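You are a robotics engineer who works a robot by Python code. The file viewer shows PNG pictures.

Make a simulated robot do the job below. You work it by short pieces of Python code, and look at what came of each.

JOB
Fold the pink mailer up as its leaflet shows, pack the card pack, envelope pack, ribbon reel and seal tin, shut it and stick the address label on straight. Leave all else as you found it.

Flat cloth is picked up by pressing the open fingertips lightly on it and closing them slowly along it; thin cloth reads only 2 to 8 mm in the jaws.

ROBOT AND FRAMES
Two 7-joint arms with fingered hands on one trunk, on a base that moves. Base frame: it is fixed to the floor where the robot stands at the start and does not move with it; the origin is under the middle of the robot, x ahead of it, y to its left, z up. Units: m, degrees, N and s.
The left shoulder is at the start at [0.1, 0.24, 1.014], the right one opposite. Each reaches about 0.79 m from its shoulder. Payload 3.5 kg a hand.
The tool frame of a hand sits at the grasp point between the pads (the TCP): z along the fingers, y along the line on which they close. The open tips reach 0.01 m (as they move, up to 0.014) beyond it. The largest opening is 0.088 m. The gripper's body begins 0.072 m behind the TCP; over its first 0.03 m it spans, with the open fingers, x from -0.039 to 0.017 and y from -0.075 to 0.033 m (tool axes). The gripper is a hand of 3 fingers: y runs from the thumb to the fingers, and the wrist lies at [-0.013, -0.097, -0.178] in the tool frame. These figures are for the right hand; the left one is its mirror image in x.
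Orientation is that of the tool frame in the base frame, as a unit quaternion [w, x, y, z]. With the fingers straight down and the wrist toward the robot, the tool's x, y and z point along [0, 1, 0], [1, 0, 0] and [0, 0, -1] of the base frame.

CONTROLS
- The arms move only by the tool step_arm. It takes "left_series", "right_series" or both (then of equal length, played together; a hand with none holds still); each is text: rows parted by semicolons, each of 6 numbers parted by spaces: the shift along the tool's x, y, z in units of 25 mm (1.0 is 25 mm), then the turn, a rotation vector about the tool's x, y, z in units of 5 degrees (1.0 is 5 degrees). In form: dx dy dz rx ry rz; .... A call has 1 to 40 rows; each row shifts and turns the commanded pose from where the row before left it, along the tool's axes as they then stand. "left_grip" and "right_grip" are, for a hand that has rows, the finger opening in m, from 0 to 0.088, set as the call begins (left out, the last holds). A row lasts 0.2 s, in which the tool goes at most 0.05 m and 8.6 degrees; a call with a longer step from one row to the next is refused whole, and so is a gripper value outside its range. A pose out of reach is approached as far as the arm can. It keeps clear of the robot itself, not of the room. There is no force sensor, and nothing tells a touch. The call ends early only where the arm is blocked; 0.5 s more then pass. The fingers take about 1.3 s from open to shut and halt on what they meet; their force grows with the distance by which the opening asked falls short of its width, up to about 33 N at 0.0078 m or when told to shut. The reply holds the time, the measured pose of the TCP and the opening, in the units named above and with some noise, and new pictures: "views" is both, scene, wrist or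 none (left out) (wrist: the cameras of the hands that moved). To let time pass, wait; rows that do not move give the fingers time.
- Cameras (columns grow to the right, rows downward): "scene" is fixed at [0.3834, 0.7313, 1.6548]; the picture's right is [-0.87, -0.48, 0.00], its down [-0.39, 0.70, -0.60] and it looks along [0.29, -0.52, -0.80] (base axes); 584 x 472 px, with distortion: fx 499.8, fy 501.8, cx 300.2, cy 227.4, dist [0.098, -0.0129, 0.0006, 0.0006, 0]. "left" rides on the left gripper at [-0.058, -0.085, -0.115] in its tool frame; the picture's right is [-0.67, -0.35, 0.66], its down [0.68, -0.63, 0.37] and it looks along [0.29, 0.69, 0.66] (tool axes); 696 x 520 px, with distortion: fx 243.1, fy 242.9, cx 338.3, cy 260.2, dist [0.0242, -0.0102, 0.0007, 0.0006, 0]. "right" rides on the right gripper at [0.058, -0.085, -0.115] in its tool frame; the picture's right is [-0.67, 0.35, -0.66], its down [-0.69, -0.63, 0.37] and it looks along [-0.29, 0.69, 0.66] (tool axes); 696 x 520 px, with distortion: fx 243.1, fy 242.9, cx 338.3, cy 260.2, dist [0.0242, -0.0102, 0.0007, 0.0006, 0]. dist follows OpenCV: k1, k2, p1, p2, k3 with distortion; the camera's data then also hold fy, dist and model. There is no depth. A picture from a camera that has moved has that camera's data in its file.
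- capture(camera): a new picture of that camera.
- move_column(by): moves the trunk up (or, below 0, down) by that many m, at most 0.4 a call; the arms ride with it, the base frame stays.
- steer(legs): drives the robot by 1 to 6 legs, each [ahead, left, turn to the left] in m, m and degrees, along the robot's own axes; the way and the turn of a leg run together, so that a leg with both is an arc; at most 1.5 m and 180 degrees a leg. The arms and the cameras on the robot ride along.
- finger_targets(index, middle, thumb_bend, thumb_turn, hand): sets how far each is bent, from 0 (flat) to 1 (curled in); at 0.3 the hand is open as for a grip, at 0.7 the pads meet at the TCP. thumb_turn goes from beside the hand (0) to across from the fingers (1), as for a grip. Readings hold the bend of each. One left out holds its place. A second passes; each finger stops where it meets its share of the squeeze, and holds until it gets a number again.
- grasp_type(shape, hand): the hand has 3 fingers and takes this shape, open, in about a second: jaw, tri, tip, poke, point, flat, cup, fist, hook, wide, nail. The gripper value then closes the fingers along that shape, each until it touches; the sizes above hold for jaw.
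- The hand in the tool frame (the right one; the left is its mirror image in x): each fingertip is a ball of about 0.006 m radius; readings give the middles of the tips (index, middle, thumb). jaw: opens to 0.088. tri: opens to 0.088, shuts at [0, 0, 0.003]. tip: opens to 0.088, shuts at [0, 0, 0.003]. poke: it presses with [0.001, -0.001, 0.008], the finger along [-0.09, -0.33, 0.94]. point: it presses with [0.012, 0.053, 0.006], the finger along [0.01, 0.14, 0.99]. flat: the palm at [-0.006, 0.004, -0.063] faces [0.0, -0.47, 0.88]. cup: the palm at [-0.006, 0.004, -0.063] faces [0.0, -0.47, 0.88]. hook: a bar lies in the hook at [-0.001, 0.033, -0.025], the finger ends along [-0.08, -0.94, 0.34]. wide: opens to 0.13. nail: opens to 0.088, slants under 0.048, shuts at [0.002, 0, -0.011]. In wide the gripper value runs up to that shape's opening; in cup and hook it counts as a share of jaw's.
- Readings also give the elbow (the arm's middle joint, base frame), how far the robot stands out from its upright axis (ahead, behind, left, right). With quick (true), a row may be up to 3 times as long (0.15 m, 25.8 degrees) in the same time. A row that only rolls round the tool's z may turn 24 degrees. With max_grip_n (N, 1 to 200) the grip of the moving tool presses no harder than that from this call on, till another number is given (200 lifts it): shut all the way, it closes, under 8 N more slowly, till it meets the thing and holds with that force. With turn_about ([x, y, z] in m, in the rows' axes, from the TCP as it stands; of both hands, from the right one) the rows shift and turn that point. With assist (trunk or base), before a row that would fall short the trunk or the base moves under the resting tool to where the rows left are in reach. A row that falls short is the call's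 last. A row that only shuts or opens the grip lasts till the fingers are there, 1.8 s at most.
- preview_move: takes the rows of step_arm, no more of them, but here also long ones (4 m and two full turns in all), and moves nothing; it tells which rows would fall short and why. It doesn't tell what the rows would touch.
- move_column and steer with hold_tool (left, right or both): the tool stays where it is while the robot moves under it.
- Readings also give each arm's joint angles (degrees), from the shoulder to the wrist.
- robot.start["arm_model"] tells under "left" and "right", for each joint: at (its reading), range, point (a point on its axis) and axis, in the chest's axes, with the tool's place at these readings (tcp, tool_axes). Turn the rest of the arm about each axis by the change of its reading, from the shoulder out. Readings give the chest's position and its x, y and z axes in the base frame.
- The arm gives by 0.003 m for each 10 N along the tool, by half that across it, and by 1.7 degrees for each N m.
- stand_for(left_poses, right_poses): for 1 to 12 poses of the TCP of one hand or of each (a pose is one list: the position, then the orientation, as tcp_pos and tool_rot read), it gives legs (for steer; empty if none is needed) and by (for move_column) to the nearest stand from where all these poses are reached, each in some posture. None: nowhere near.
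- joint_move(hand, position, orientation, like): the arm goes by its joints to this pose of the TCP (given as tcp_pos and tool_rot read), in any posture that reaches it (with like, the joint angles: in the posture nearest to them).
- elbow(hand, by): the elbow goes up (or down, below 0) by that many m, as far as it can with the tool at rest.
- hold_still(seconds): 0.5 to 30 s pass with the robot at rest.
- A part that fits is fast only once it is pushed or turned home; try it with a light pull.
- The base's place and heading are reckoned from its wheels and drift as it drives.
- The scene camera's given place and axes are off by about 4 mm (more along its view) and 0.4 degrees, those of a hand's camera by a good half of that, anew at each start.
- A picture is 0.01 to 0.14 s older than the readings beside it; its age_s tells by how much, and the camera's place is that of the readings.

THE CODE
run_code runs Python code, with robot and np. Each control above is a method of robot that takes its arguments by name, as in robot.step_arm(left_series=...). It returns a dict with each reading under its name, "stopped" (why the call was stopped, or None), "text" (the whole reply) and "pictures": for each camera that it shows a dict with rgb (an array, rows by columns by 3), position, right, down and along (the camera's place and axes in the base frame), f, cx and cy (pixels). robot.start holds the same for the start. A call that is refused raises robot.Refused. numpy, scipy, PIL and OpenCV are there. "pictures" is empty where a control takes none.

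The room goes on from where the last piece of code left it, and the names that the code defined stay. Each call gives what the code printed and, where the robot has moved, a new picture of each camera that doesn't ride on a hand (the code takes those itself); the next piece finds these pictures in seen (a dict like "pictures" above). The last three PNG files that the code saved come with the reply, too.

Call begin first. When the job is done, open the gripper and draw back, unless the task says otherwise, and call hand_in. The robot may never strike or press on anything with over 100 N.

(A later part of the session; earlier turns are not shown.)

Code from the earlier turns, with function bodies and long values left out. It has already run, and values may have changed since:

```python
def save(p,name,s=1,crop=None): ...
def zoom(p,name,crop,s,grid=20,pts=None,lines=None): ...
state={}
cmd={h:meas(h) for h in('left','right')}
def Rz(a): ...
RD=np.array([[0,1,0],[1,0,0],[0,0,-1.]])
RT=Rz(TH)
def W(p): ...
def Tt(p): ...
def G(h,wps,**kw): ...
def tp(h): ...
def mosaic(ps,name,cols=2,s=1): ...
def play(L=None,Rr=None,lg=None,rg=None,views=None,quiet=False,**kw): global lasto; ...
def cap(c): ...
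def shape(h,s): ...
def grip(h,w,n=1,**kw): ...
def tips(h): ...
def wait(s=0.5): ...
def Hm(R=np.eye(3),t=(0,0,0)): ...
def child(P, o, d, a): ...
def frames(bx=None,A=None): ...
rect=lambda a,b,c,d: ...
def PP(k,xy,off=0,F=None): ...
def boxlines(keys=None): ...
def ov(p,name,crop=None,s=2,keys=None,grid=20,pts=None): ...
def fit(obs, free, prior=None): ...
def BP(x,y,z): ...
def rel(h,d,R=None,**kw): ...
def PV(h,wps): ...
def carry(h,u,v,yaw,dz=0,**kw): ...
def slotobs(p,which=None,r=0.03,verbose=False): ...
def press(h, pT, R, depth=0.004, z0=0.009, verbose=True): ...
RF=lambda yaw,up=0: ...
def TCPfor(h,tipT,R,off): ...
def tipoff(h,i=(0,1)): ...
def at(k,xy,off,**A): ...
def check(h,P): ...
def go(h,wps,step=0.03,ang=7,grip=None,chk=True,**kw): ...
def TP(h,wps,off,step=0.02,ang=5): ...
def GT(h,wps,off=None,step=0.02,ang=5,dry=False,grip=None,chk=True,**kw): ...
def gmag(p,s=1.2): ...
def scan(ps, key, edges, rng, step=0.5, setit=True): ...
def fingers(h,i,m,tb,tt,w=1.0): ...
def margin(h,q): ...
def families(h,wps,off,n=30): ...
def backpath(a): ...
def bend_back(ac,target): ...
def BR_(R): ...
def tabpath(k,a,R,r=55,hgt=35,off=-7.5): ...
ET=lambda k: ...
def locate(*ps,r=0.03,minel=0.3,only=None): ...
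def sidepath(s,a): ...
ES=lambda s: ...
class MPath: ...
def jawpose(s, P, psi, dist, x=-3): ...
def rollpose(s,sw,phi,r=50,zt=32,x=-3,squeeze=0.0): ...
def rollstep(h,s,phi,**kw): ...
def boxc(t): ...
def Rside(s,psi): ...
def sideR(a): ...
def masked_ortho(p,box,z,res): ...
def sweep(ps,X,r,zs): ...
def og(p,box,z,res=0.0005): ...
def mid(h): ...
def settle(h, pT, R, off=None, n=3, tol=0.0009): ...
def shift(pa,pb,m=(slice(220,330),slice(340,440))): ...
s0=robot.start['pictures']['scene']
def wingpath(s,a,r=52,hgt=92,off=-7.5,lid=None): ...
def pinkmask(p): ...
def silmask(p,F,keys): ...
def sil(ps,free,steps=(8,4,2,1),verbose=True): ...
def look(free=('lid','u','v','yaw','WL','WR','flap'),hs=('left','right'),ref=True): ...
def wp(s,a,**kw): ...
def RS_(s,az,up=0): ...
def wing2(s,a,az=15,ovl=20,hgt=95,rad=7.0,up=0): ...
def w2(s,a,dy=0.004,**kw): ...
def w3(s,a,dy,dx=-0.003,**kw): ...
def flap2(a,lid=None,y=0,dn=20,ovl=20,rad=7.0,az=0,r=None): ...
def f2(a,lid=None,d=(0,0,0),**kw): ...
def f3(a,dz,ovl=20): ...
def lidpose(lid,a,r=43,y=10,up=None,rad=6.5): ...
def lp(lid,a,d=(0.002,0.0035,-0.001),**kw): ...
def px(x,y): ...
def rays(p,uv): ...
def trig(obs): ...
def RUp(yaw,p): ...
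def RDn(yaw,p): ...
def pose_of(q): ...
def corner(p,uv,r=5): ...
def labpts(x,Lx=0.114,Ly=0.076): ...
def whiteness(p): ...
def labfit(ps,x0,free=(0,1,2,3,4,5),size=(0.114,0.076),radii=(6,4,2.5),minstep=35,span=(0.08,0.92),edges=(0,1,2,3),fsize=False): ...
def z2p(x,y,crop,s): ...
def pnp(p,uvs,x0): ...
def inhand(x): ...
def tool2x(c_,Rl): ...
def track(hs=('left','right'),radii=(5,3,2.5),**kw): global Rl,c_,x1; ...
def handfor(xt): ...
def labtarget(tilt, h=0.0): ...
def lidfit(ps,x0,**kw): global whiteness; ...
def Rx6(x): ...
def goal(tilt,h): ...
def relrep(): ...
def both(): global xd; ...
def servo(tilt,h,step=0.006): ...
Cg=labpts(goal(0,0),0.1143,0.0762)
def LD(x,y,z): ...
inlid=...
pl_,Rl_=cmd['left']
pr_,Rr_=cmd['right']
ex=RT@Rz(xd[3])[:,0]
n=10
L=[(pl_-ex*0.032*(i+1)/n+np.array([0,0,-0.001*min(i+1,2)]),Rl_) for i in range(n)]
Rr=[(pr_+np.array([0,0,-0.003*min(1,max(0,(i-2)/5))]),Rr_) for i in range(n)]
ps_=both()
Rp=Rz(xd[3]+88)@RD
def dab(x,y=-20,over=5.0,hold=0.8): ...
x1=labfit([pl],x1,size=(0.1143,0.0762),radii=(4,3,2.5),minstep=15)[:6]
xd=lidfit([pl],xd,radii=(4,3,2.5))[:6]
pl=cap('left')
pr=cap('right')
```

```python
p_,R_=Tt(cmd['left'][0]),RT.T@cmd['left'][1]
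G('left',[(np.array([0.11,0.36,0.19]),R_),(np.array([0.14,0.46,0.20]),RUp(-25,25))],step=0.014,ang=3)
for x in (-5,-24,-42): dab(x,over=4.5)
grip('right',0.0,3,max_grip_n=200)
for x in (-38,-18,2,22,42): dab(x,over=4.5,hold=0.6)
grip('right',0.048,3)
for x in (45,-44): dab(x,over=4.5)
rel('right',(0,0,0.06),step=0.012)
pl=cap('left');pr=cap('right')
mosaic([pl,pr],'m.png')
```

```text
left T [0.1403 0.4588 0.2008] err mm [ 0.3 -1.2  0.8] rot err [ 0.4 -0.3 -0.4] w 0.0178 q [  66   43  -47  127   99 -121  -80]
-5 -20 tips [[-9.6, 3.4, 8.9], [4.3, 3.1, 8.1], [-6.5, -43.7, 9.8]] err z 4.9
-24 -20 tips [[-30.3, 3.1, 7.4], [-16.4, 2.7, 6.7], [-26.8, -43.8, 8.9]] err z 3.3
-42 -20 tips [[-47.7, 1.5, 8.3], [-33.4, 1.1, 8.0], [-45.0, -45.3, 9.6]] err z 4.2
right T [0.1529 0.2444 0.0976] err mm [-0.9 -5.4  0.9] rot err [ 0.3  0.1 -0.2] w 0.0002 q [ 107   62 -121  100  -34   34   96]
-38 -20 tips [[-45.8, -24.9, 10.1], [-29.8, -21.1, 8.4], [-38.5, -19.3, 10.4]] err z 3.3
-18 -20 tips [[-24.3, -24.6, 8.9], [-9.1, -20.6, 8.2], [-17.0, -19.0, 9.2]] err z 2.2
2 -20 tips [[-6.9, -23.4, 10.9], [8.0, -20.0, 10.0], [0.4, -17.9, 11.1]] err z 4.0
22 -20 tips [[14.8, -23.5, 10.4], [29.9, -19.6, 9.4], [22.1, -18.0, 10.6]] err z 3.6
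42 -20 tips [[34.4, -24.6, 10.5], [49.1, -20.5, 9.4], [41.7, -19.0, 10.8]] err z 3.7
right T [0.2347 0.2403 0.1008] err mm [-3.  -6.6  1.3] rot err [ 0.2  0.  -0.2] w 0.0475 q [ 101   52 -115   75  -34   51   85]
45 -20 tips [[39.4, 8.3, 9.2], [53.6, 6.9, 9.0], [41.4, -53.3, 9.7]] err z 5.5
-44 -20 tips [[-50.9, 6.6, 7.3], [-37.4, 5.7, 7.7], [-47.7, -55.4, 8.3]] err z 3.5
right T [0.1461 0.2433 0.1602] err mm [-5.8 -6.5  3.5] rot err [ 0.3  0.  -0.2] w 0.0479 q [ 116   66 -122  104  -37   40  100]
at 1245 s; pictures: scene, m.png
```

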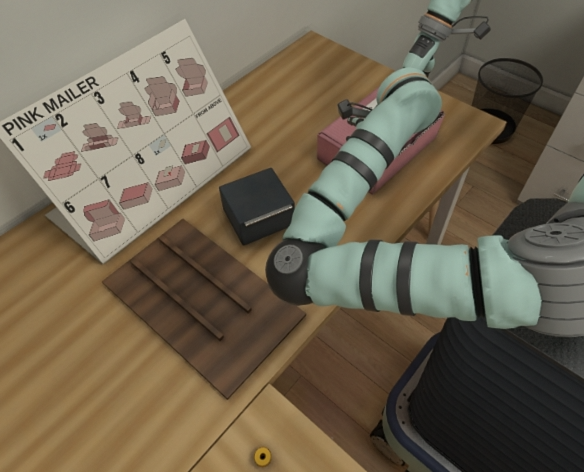

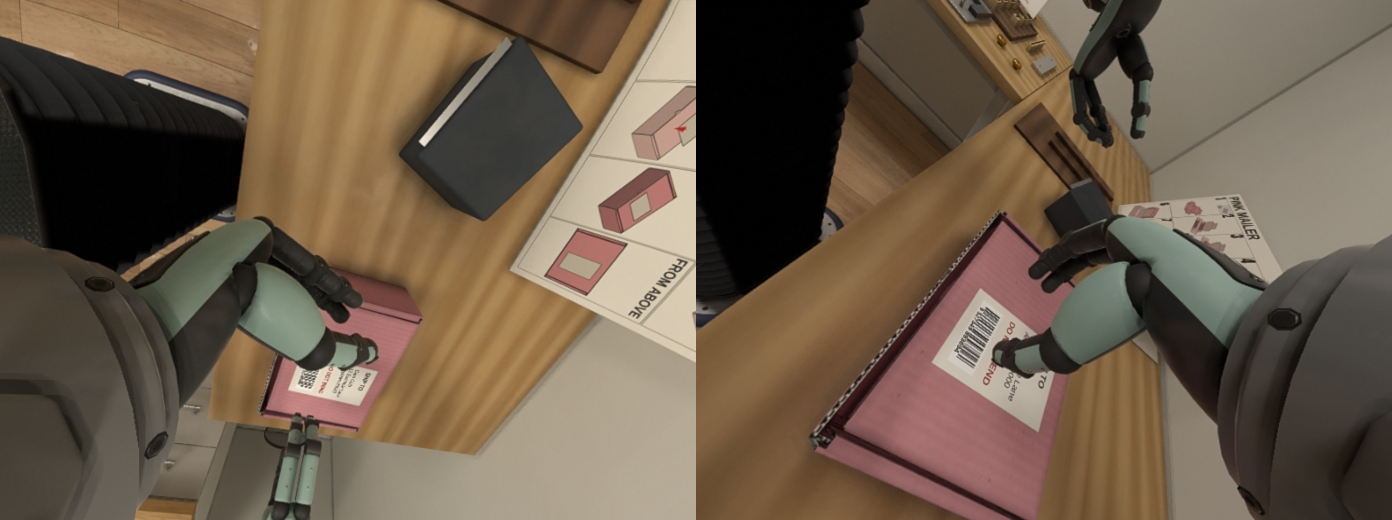

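```python
VP=(LD(60,30,110),Rz(xd[3]+70)@RD)
def measure(name):
    global x1,xd
    G('right',[VP],step=0.015,ang=4,quiet=True);wait(0.5);p=cap('right')
    xd=lidfit([p],xd,radii=(7,5,3,2.5),free=(0,1,3))[:6];xd=lidfit([p],xd,radii=(3,2.5))[:6]
    x1=labfit([p],goal(0,0.001),size=(0.1143,0.0762),radii=(5,3,2.5),minstep=15,free=(0,1,3))[:6];relrep()
    C=labpts(xd,0.1565,0.2225);C2=labpts(x1,0.1143,0.0762)
    zoom(p,name,(0,0,696,520),2,grid=0,pts=[W(c) for c in C+C2]);return p
rel('right',(0,0,0.02),quiet=True)
shape('right','flat');ofr=tipoff('right')
pA=measure('a.png')
```

```text
flat [0.04, 0.05, 0.72, 0.23] [[0.0088, 0.0765, -0.0173], [-0.0093, 0.0839, -0.0117], [0.0408, 0.0438, -0.0388]]
label [0.1948 0.2671 0.0743] [-2.1 -1.9  0.5] [156.5 222.5] n [26] rms 0.75
label [0.1951 0.2664 0.077 ] [-2.2 -1.7 -0.3] [156.5 222.5] n [24] rms 0.05
label [0.1949 0.2464 0.0781] [-2.5 -1.7 -0.3] [114.3  76.2] n [56] rms 0.37
far L [57.9 17.9  1. ] far R [ 57.6 -58.3   1. ] near z [1. 1.] yaw,tilt,roll [-0.3  0.  -0. ]
at 1249 s; pictures: scene, a.png
```

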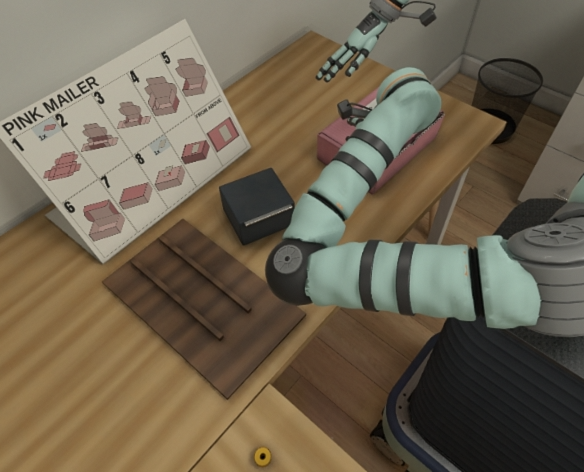

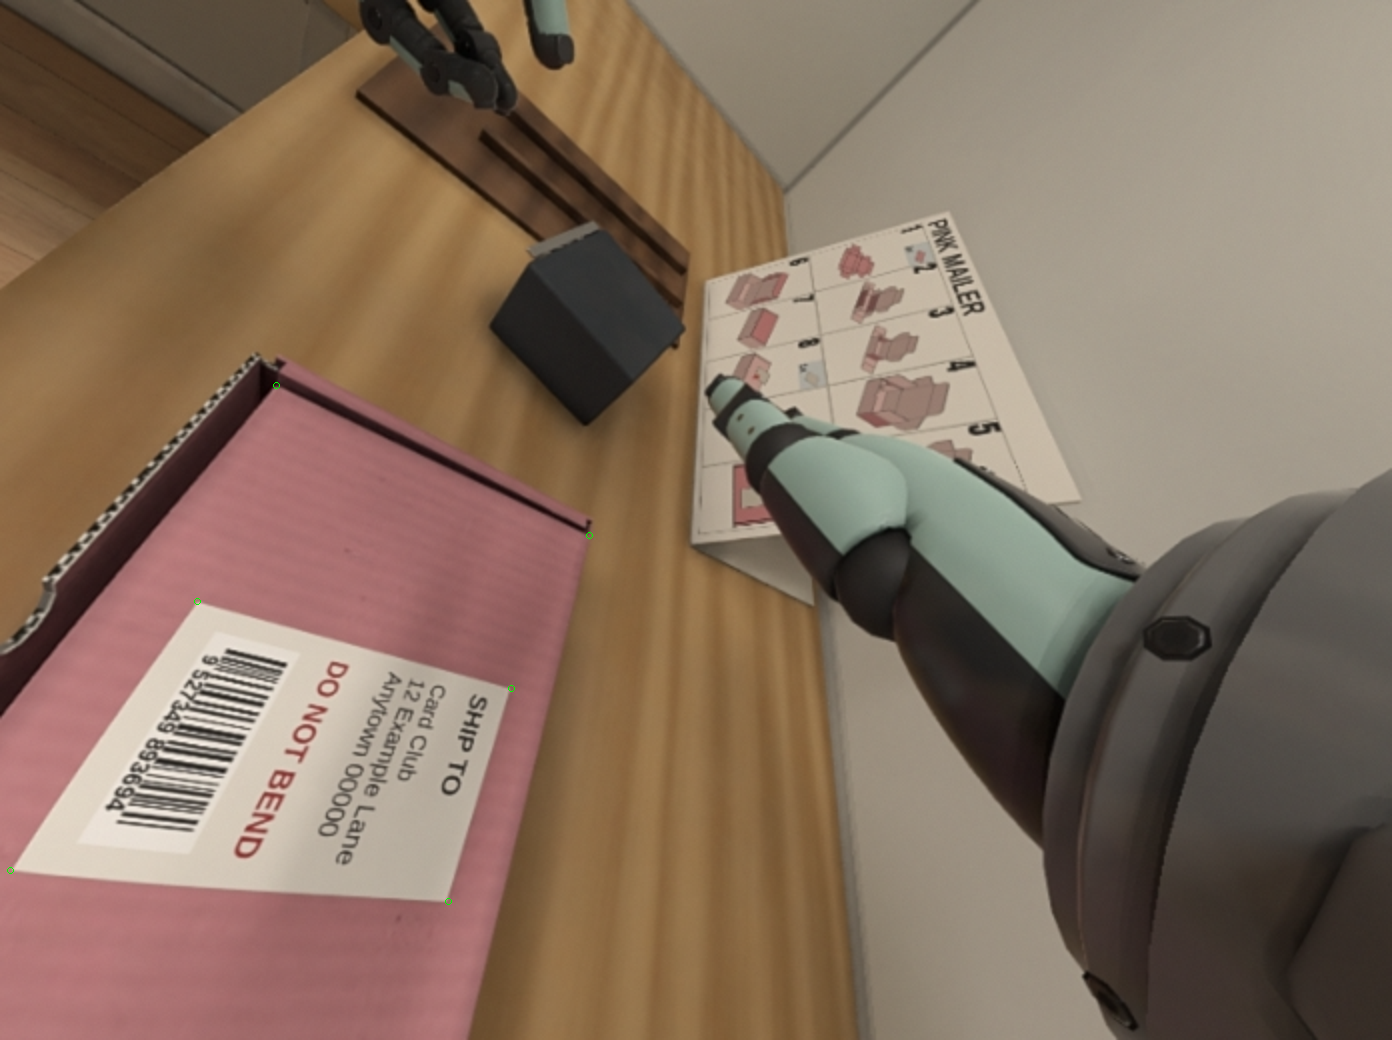

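```python
Rr_=RF(xd[3]+80,-25);omr=tipoff('right',(1,))
GT('right',[(LD(5,-22,60),Rr_),(LD(5,-22,20),Rr_)],omr,step=0.012,ang=4,quiet=True)
settle('right',LD(5,-25,14),Rr_,off=omr,n=2)
rel('right',(0,0,-0.013),step=0.004,quiet=True);wait(0.5)
print(inlid(tips('right')),state['right_bend'])
q1=cap('right')
rel('right',Rx6(xd)@np.array([0,0.010,0]),step=0.002,quiet=True);wait(0.3)
print(inlid(tips('right')))
rel('right',(0,0,0.03),step=0.008,quiet=True)
pB=measure('b.png')
save(q1,'q.png',1.5)
```

```text
settled [-0.7 -0.5 -0. ] [-0.2 -0.1  0.3]
[[-16.7 -30.7   6.9]
 [  3.6 -24.4   4.5]
 [-45.5 -59.4  24. ]] [0.0, 0.0, 0.32, 0.0]
Traceback (most recent call last):
  File "code182", line 7, in <module>
    rel('right',Rx6(xd)@np.array([0,0.010,0]),step=0.002,quiet=True);wait(0.3)
                                                                     ~~~~^^^^^
  File "code20", line 4, in wait
    def wait(s=0.5): return upd(robot.hold_still(seconds=s))
                                ~~~~~~~~~~~~~~~~^^^^^^^^^^^
Refused: 0.3 is not a number from 0.5 to 30
at 1258 s; pictures: scene
```

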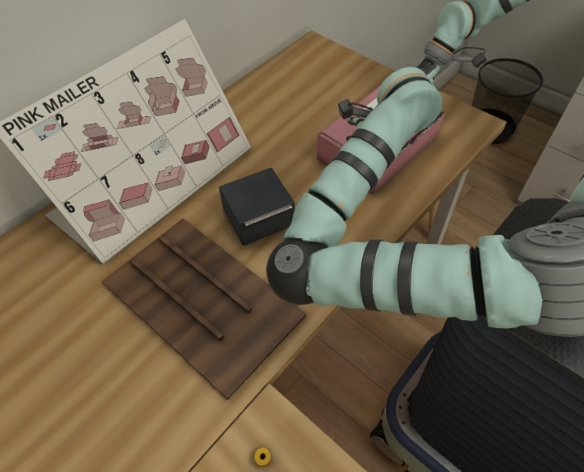

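```python
print(inlid(tips('right')))
rel('right',(0,0,0.03),step=0.008,quiet=True)
pB=measure('b.png')
save(q1,'q.png',1.5)
```

```text
[[-13.7 -20.    6.8]
 [  6.1 -14.5   2.4]
 [-42.6 -48.7  23.7]]
label [0.1954 0.2664 0.077 ] [-2.3 -1.7 -0.3] [156.5 222.5] n [27] rms 0.32
label [0.1953 0.2672 0.0757] [-2.2 -1.8 -0.1] [156.5 222.5] n [30] rms 0.07
label [0.1951 0.2474 0.0767] [-2.4 -1.8 -0.1] [114.3  76.2] n [56] rms 0.37
far L [57.9 18.1  1. ] far R [ 57.6 -58.1   1. ] near z [1. 1.] yaw,tilt,roll [-0.2  0.  -0. ]
at 1262 s; pictures: scene, b.png, q.png
```

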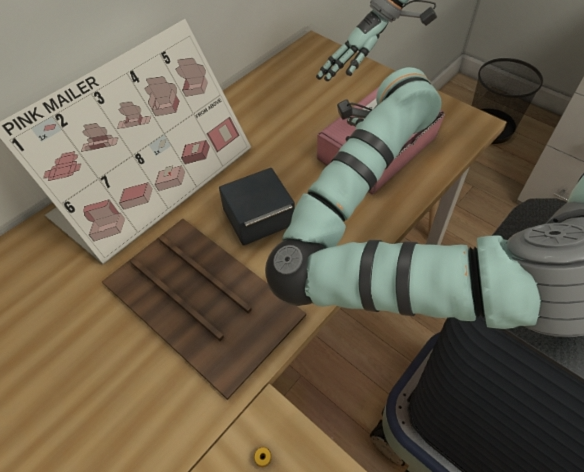

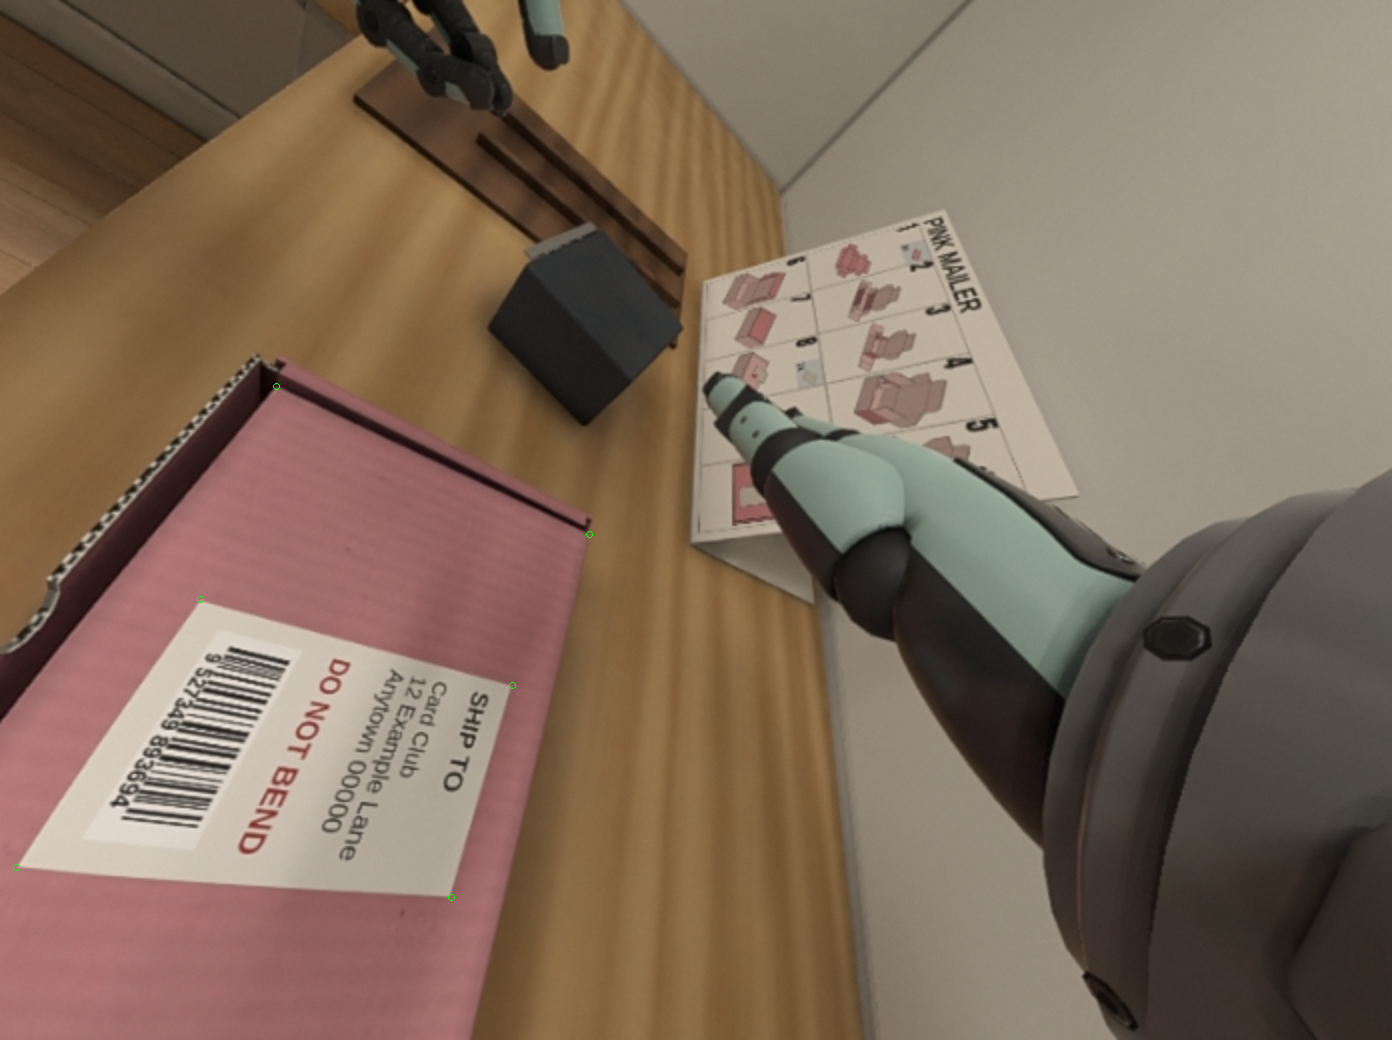

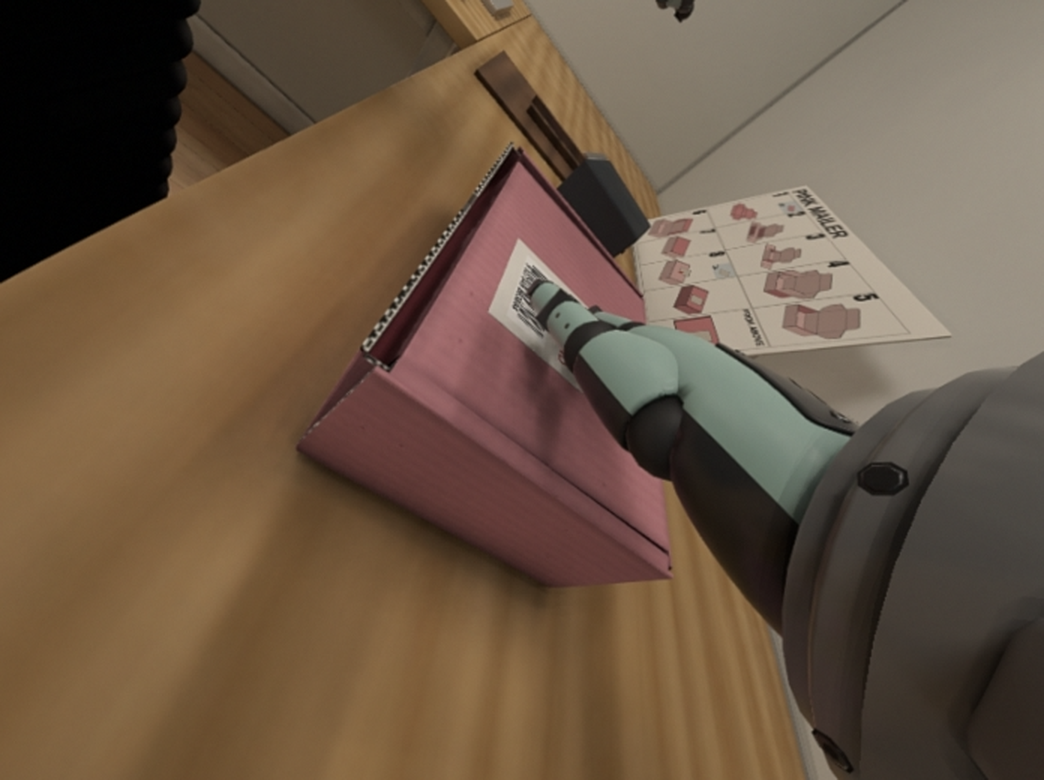

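```python
shape('right','jaw');shape('left','jaw')
G('right',[((0.17,0.16,0.21),Rz(75)@RD),((0.10,0.07,0.21),Rz(75)@RD)],step=0.015,grip=0.088)
G('left',[((0.15,0.58,0.23),RUp(-22,25)),((0.17,0.70,0.23),RUp(-15,25))],step=0.014,ang=3,grip=0.088)
wait(10)
pr=cap('right');ps=robot.capture(camera='scene')['pictures']['scene']
mosaic([s0,ps],'m.png',2,1.4)
zoom(ps,'s.png',(305,70,465,210),6,grid=0)
save(pr,'r.png',2)
print(state['left_width'], state['right_width'])
```

```text
jaw [0.3, 0.29, 0.33, 0.9] [[0.0049, 0.05, 0.0022], [-0.0091, 0.0516, 0.0037], [0.0097, -0.0442, 0.0034]]
jaw [0.47, 0.48, 0.36, 0.98] [[-0.0052, 0.0302, 0.0039], [0.0088, 0.0294, 0.0037], [0.0002, -0.0426, 0.0031]]
right T [0.0974 0.0639 0.2114] err mm [-2.6 -6.1  1.4] rot err [ 0.2 -0.  -0.4] w 0.082 q [ 120  100 -122  108  -55   63   94]
left T [0.1708 0.6987 0.2322] err mm [ 0.8 -1.3  2.2] rot err [ 0.5 -0.2 -0.5] w 0.0818 q [  38   72  -11  124  108 -109 -113]
0.0818 0.082
at 1284 s; pictures: scene, m.png, s.png, r.png
```

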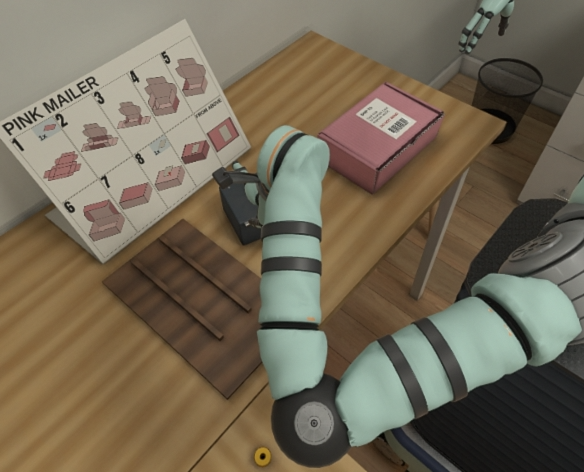

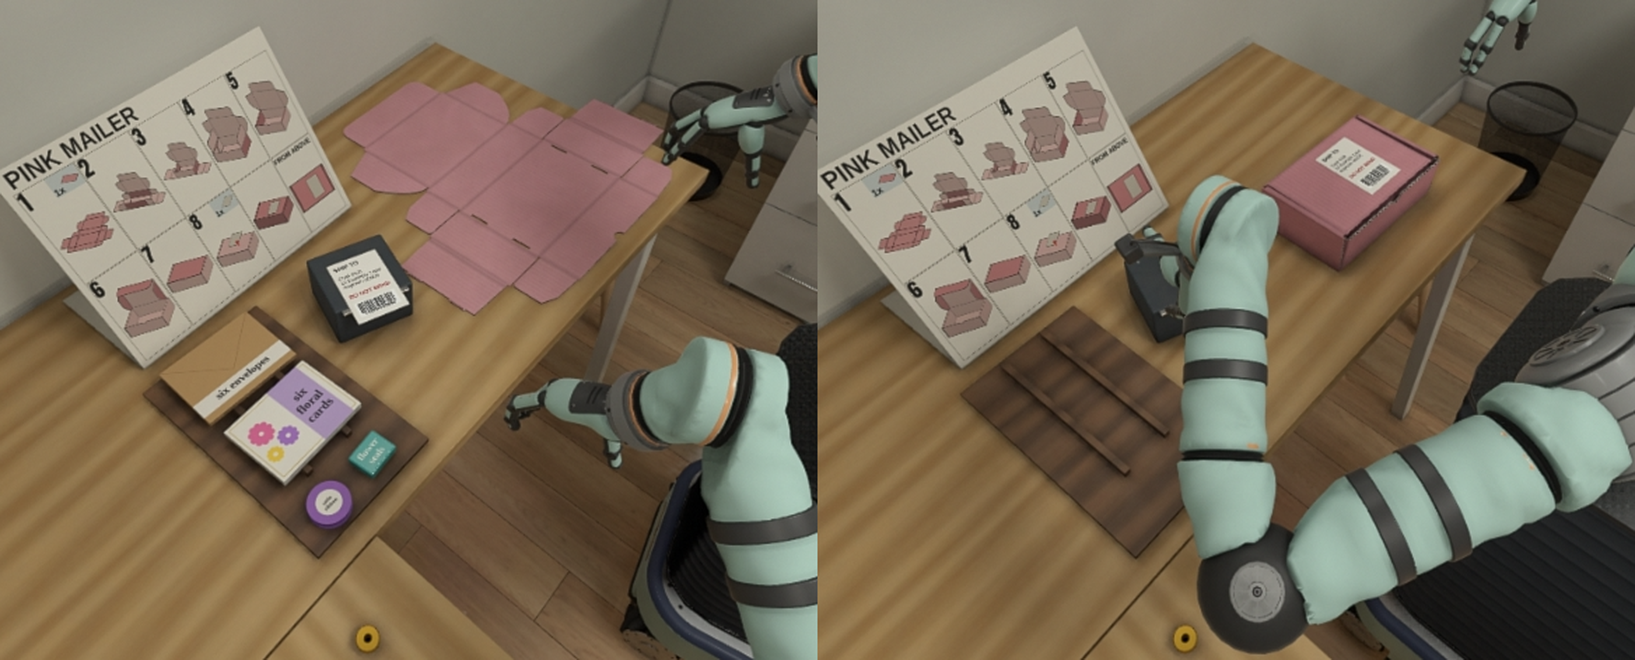

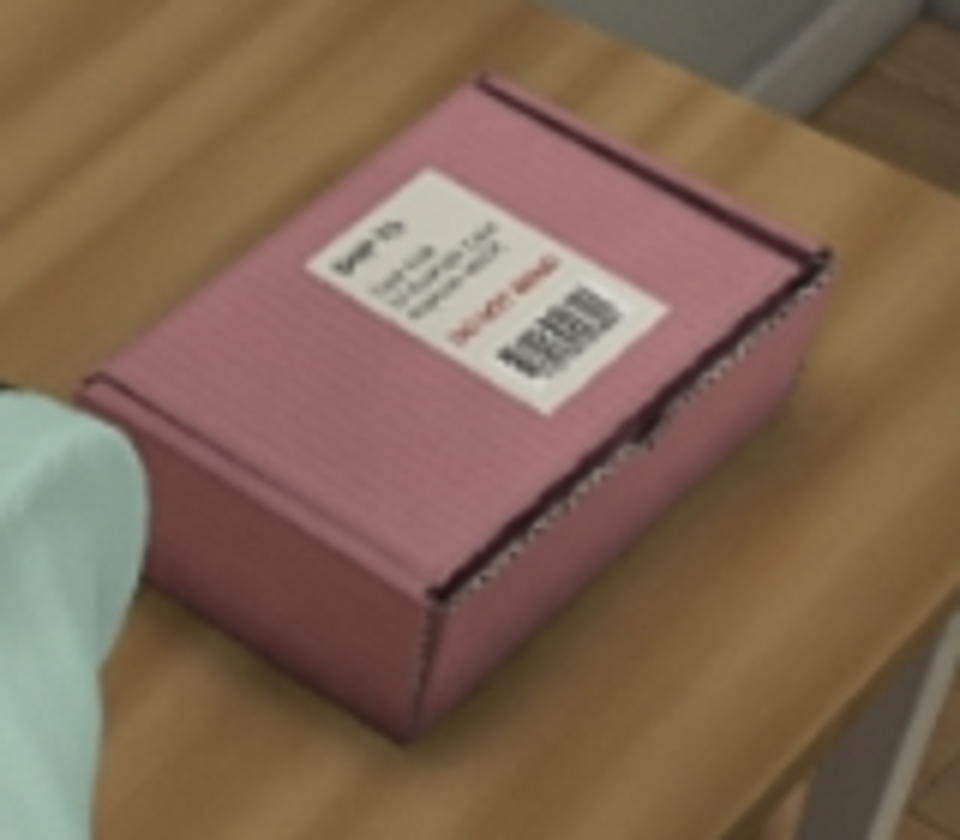

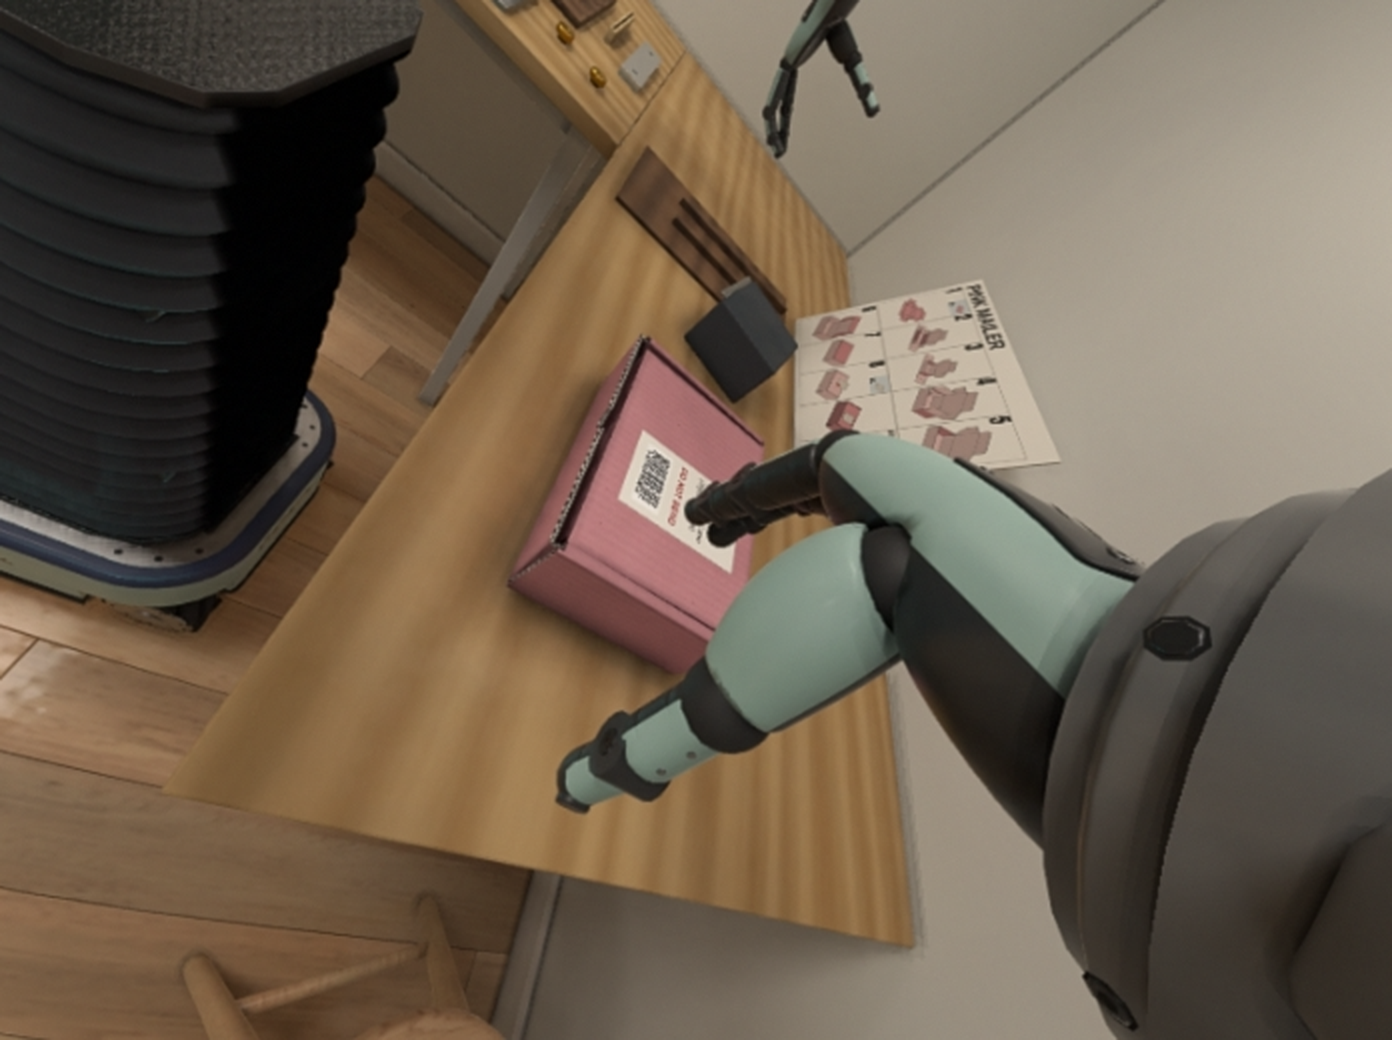

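```python
from PIL import Image
r = robot.capture(camera="scene")
p = r["pictures"]["scene"]
im = Image.fromarray(np.asarray(p["rgb"]).astype(np.uint8))
im = im.resize((im.width*2, im.height*2), Image.LANCZOS)
im.save("final_scene.png")
print(r["text"][:1500])
```

```text
taken
at 1286 s; pictures: final_scene.png
```

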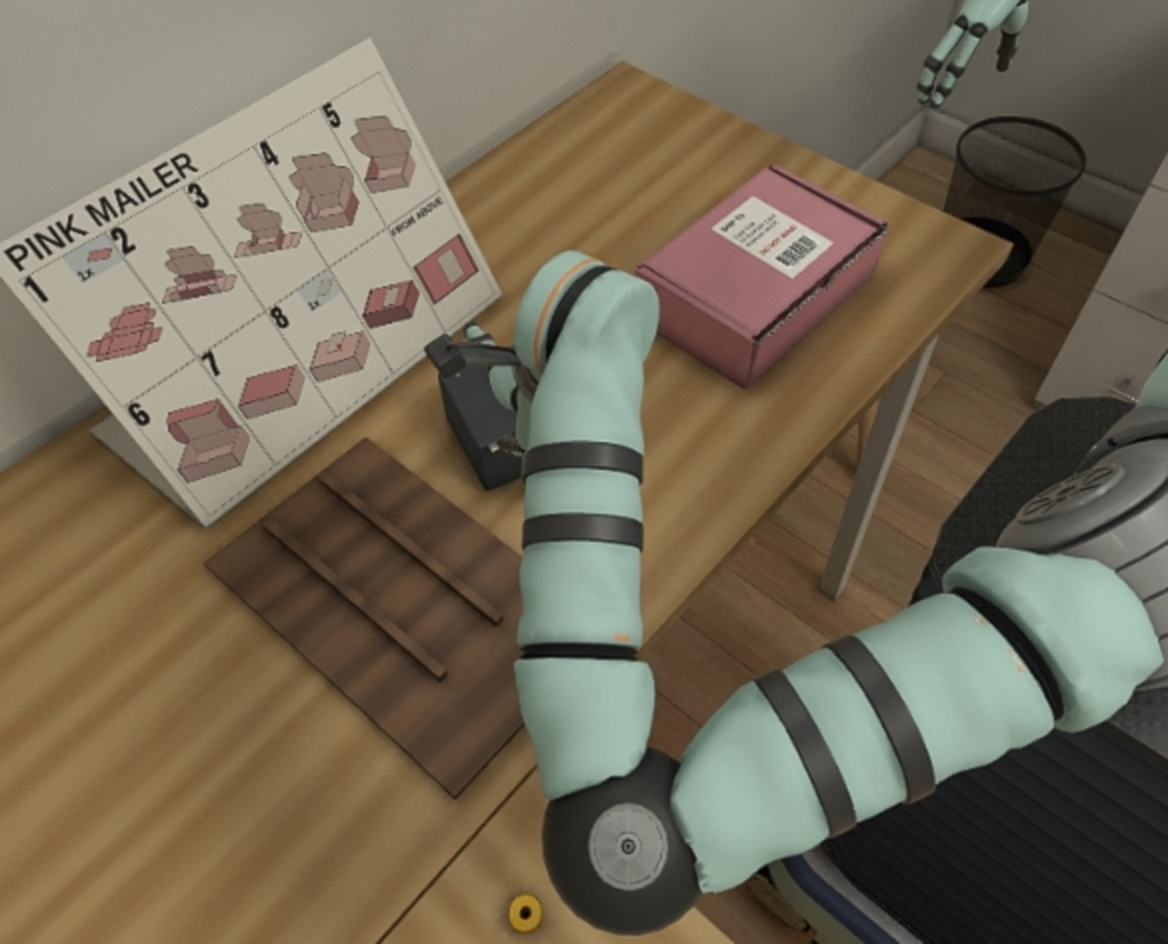

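Request:
hand_in()

```text
Handed in.
```

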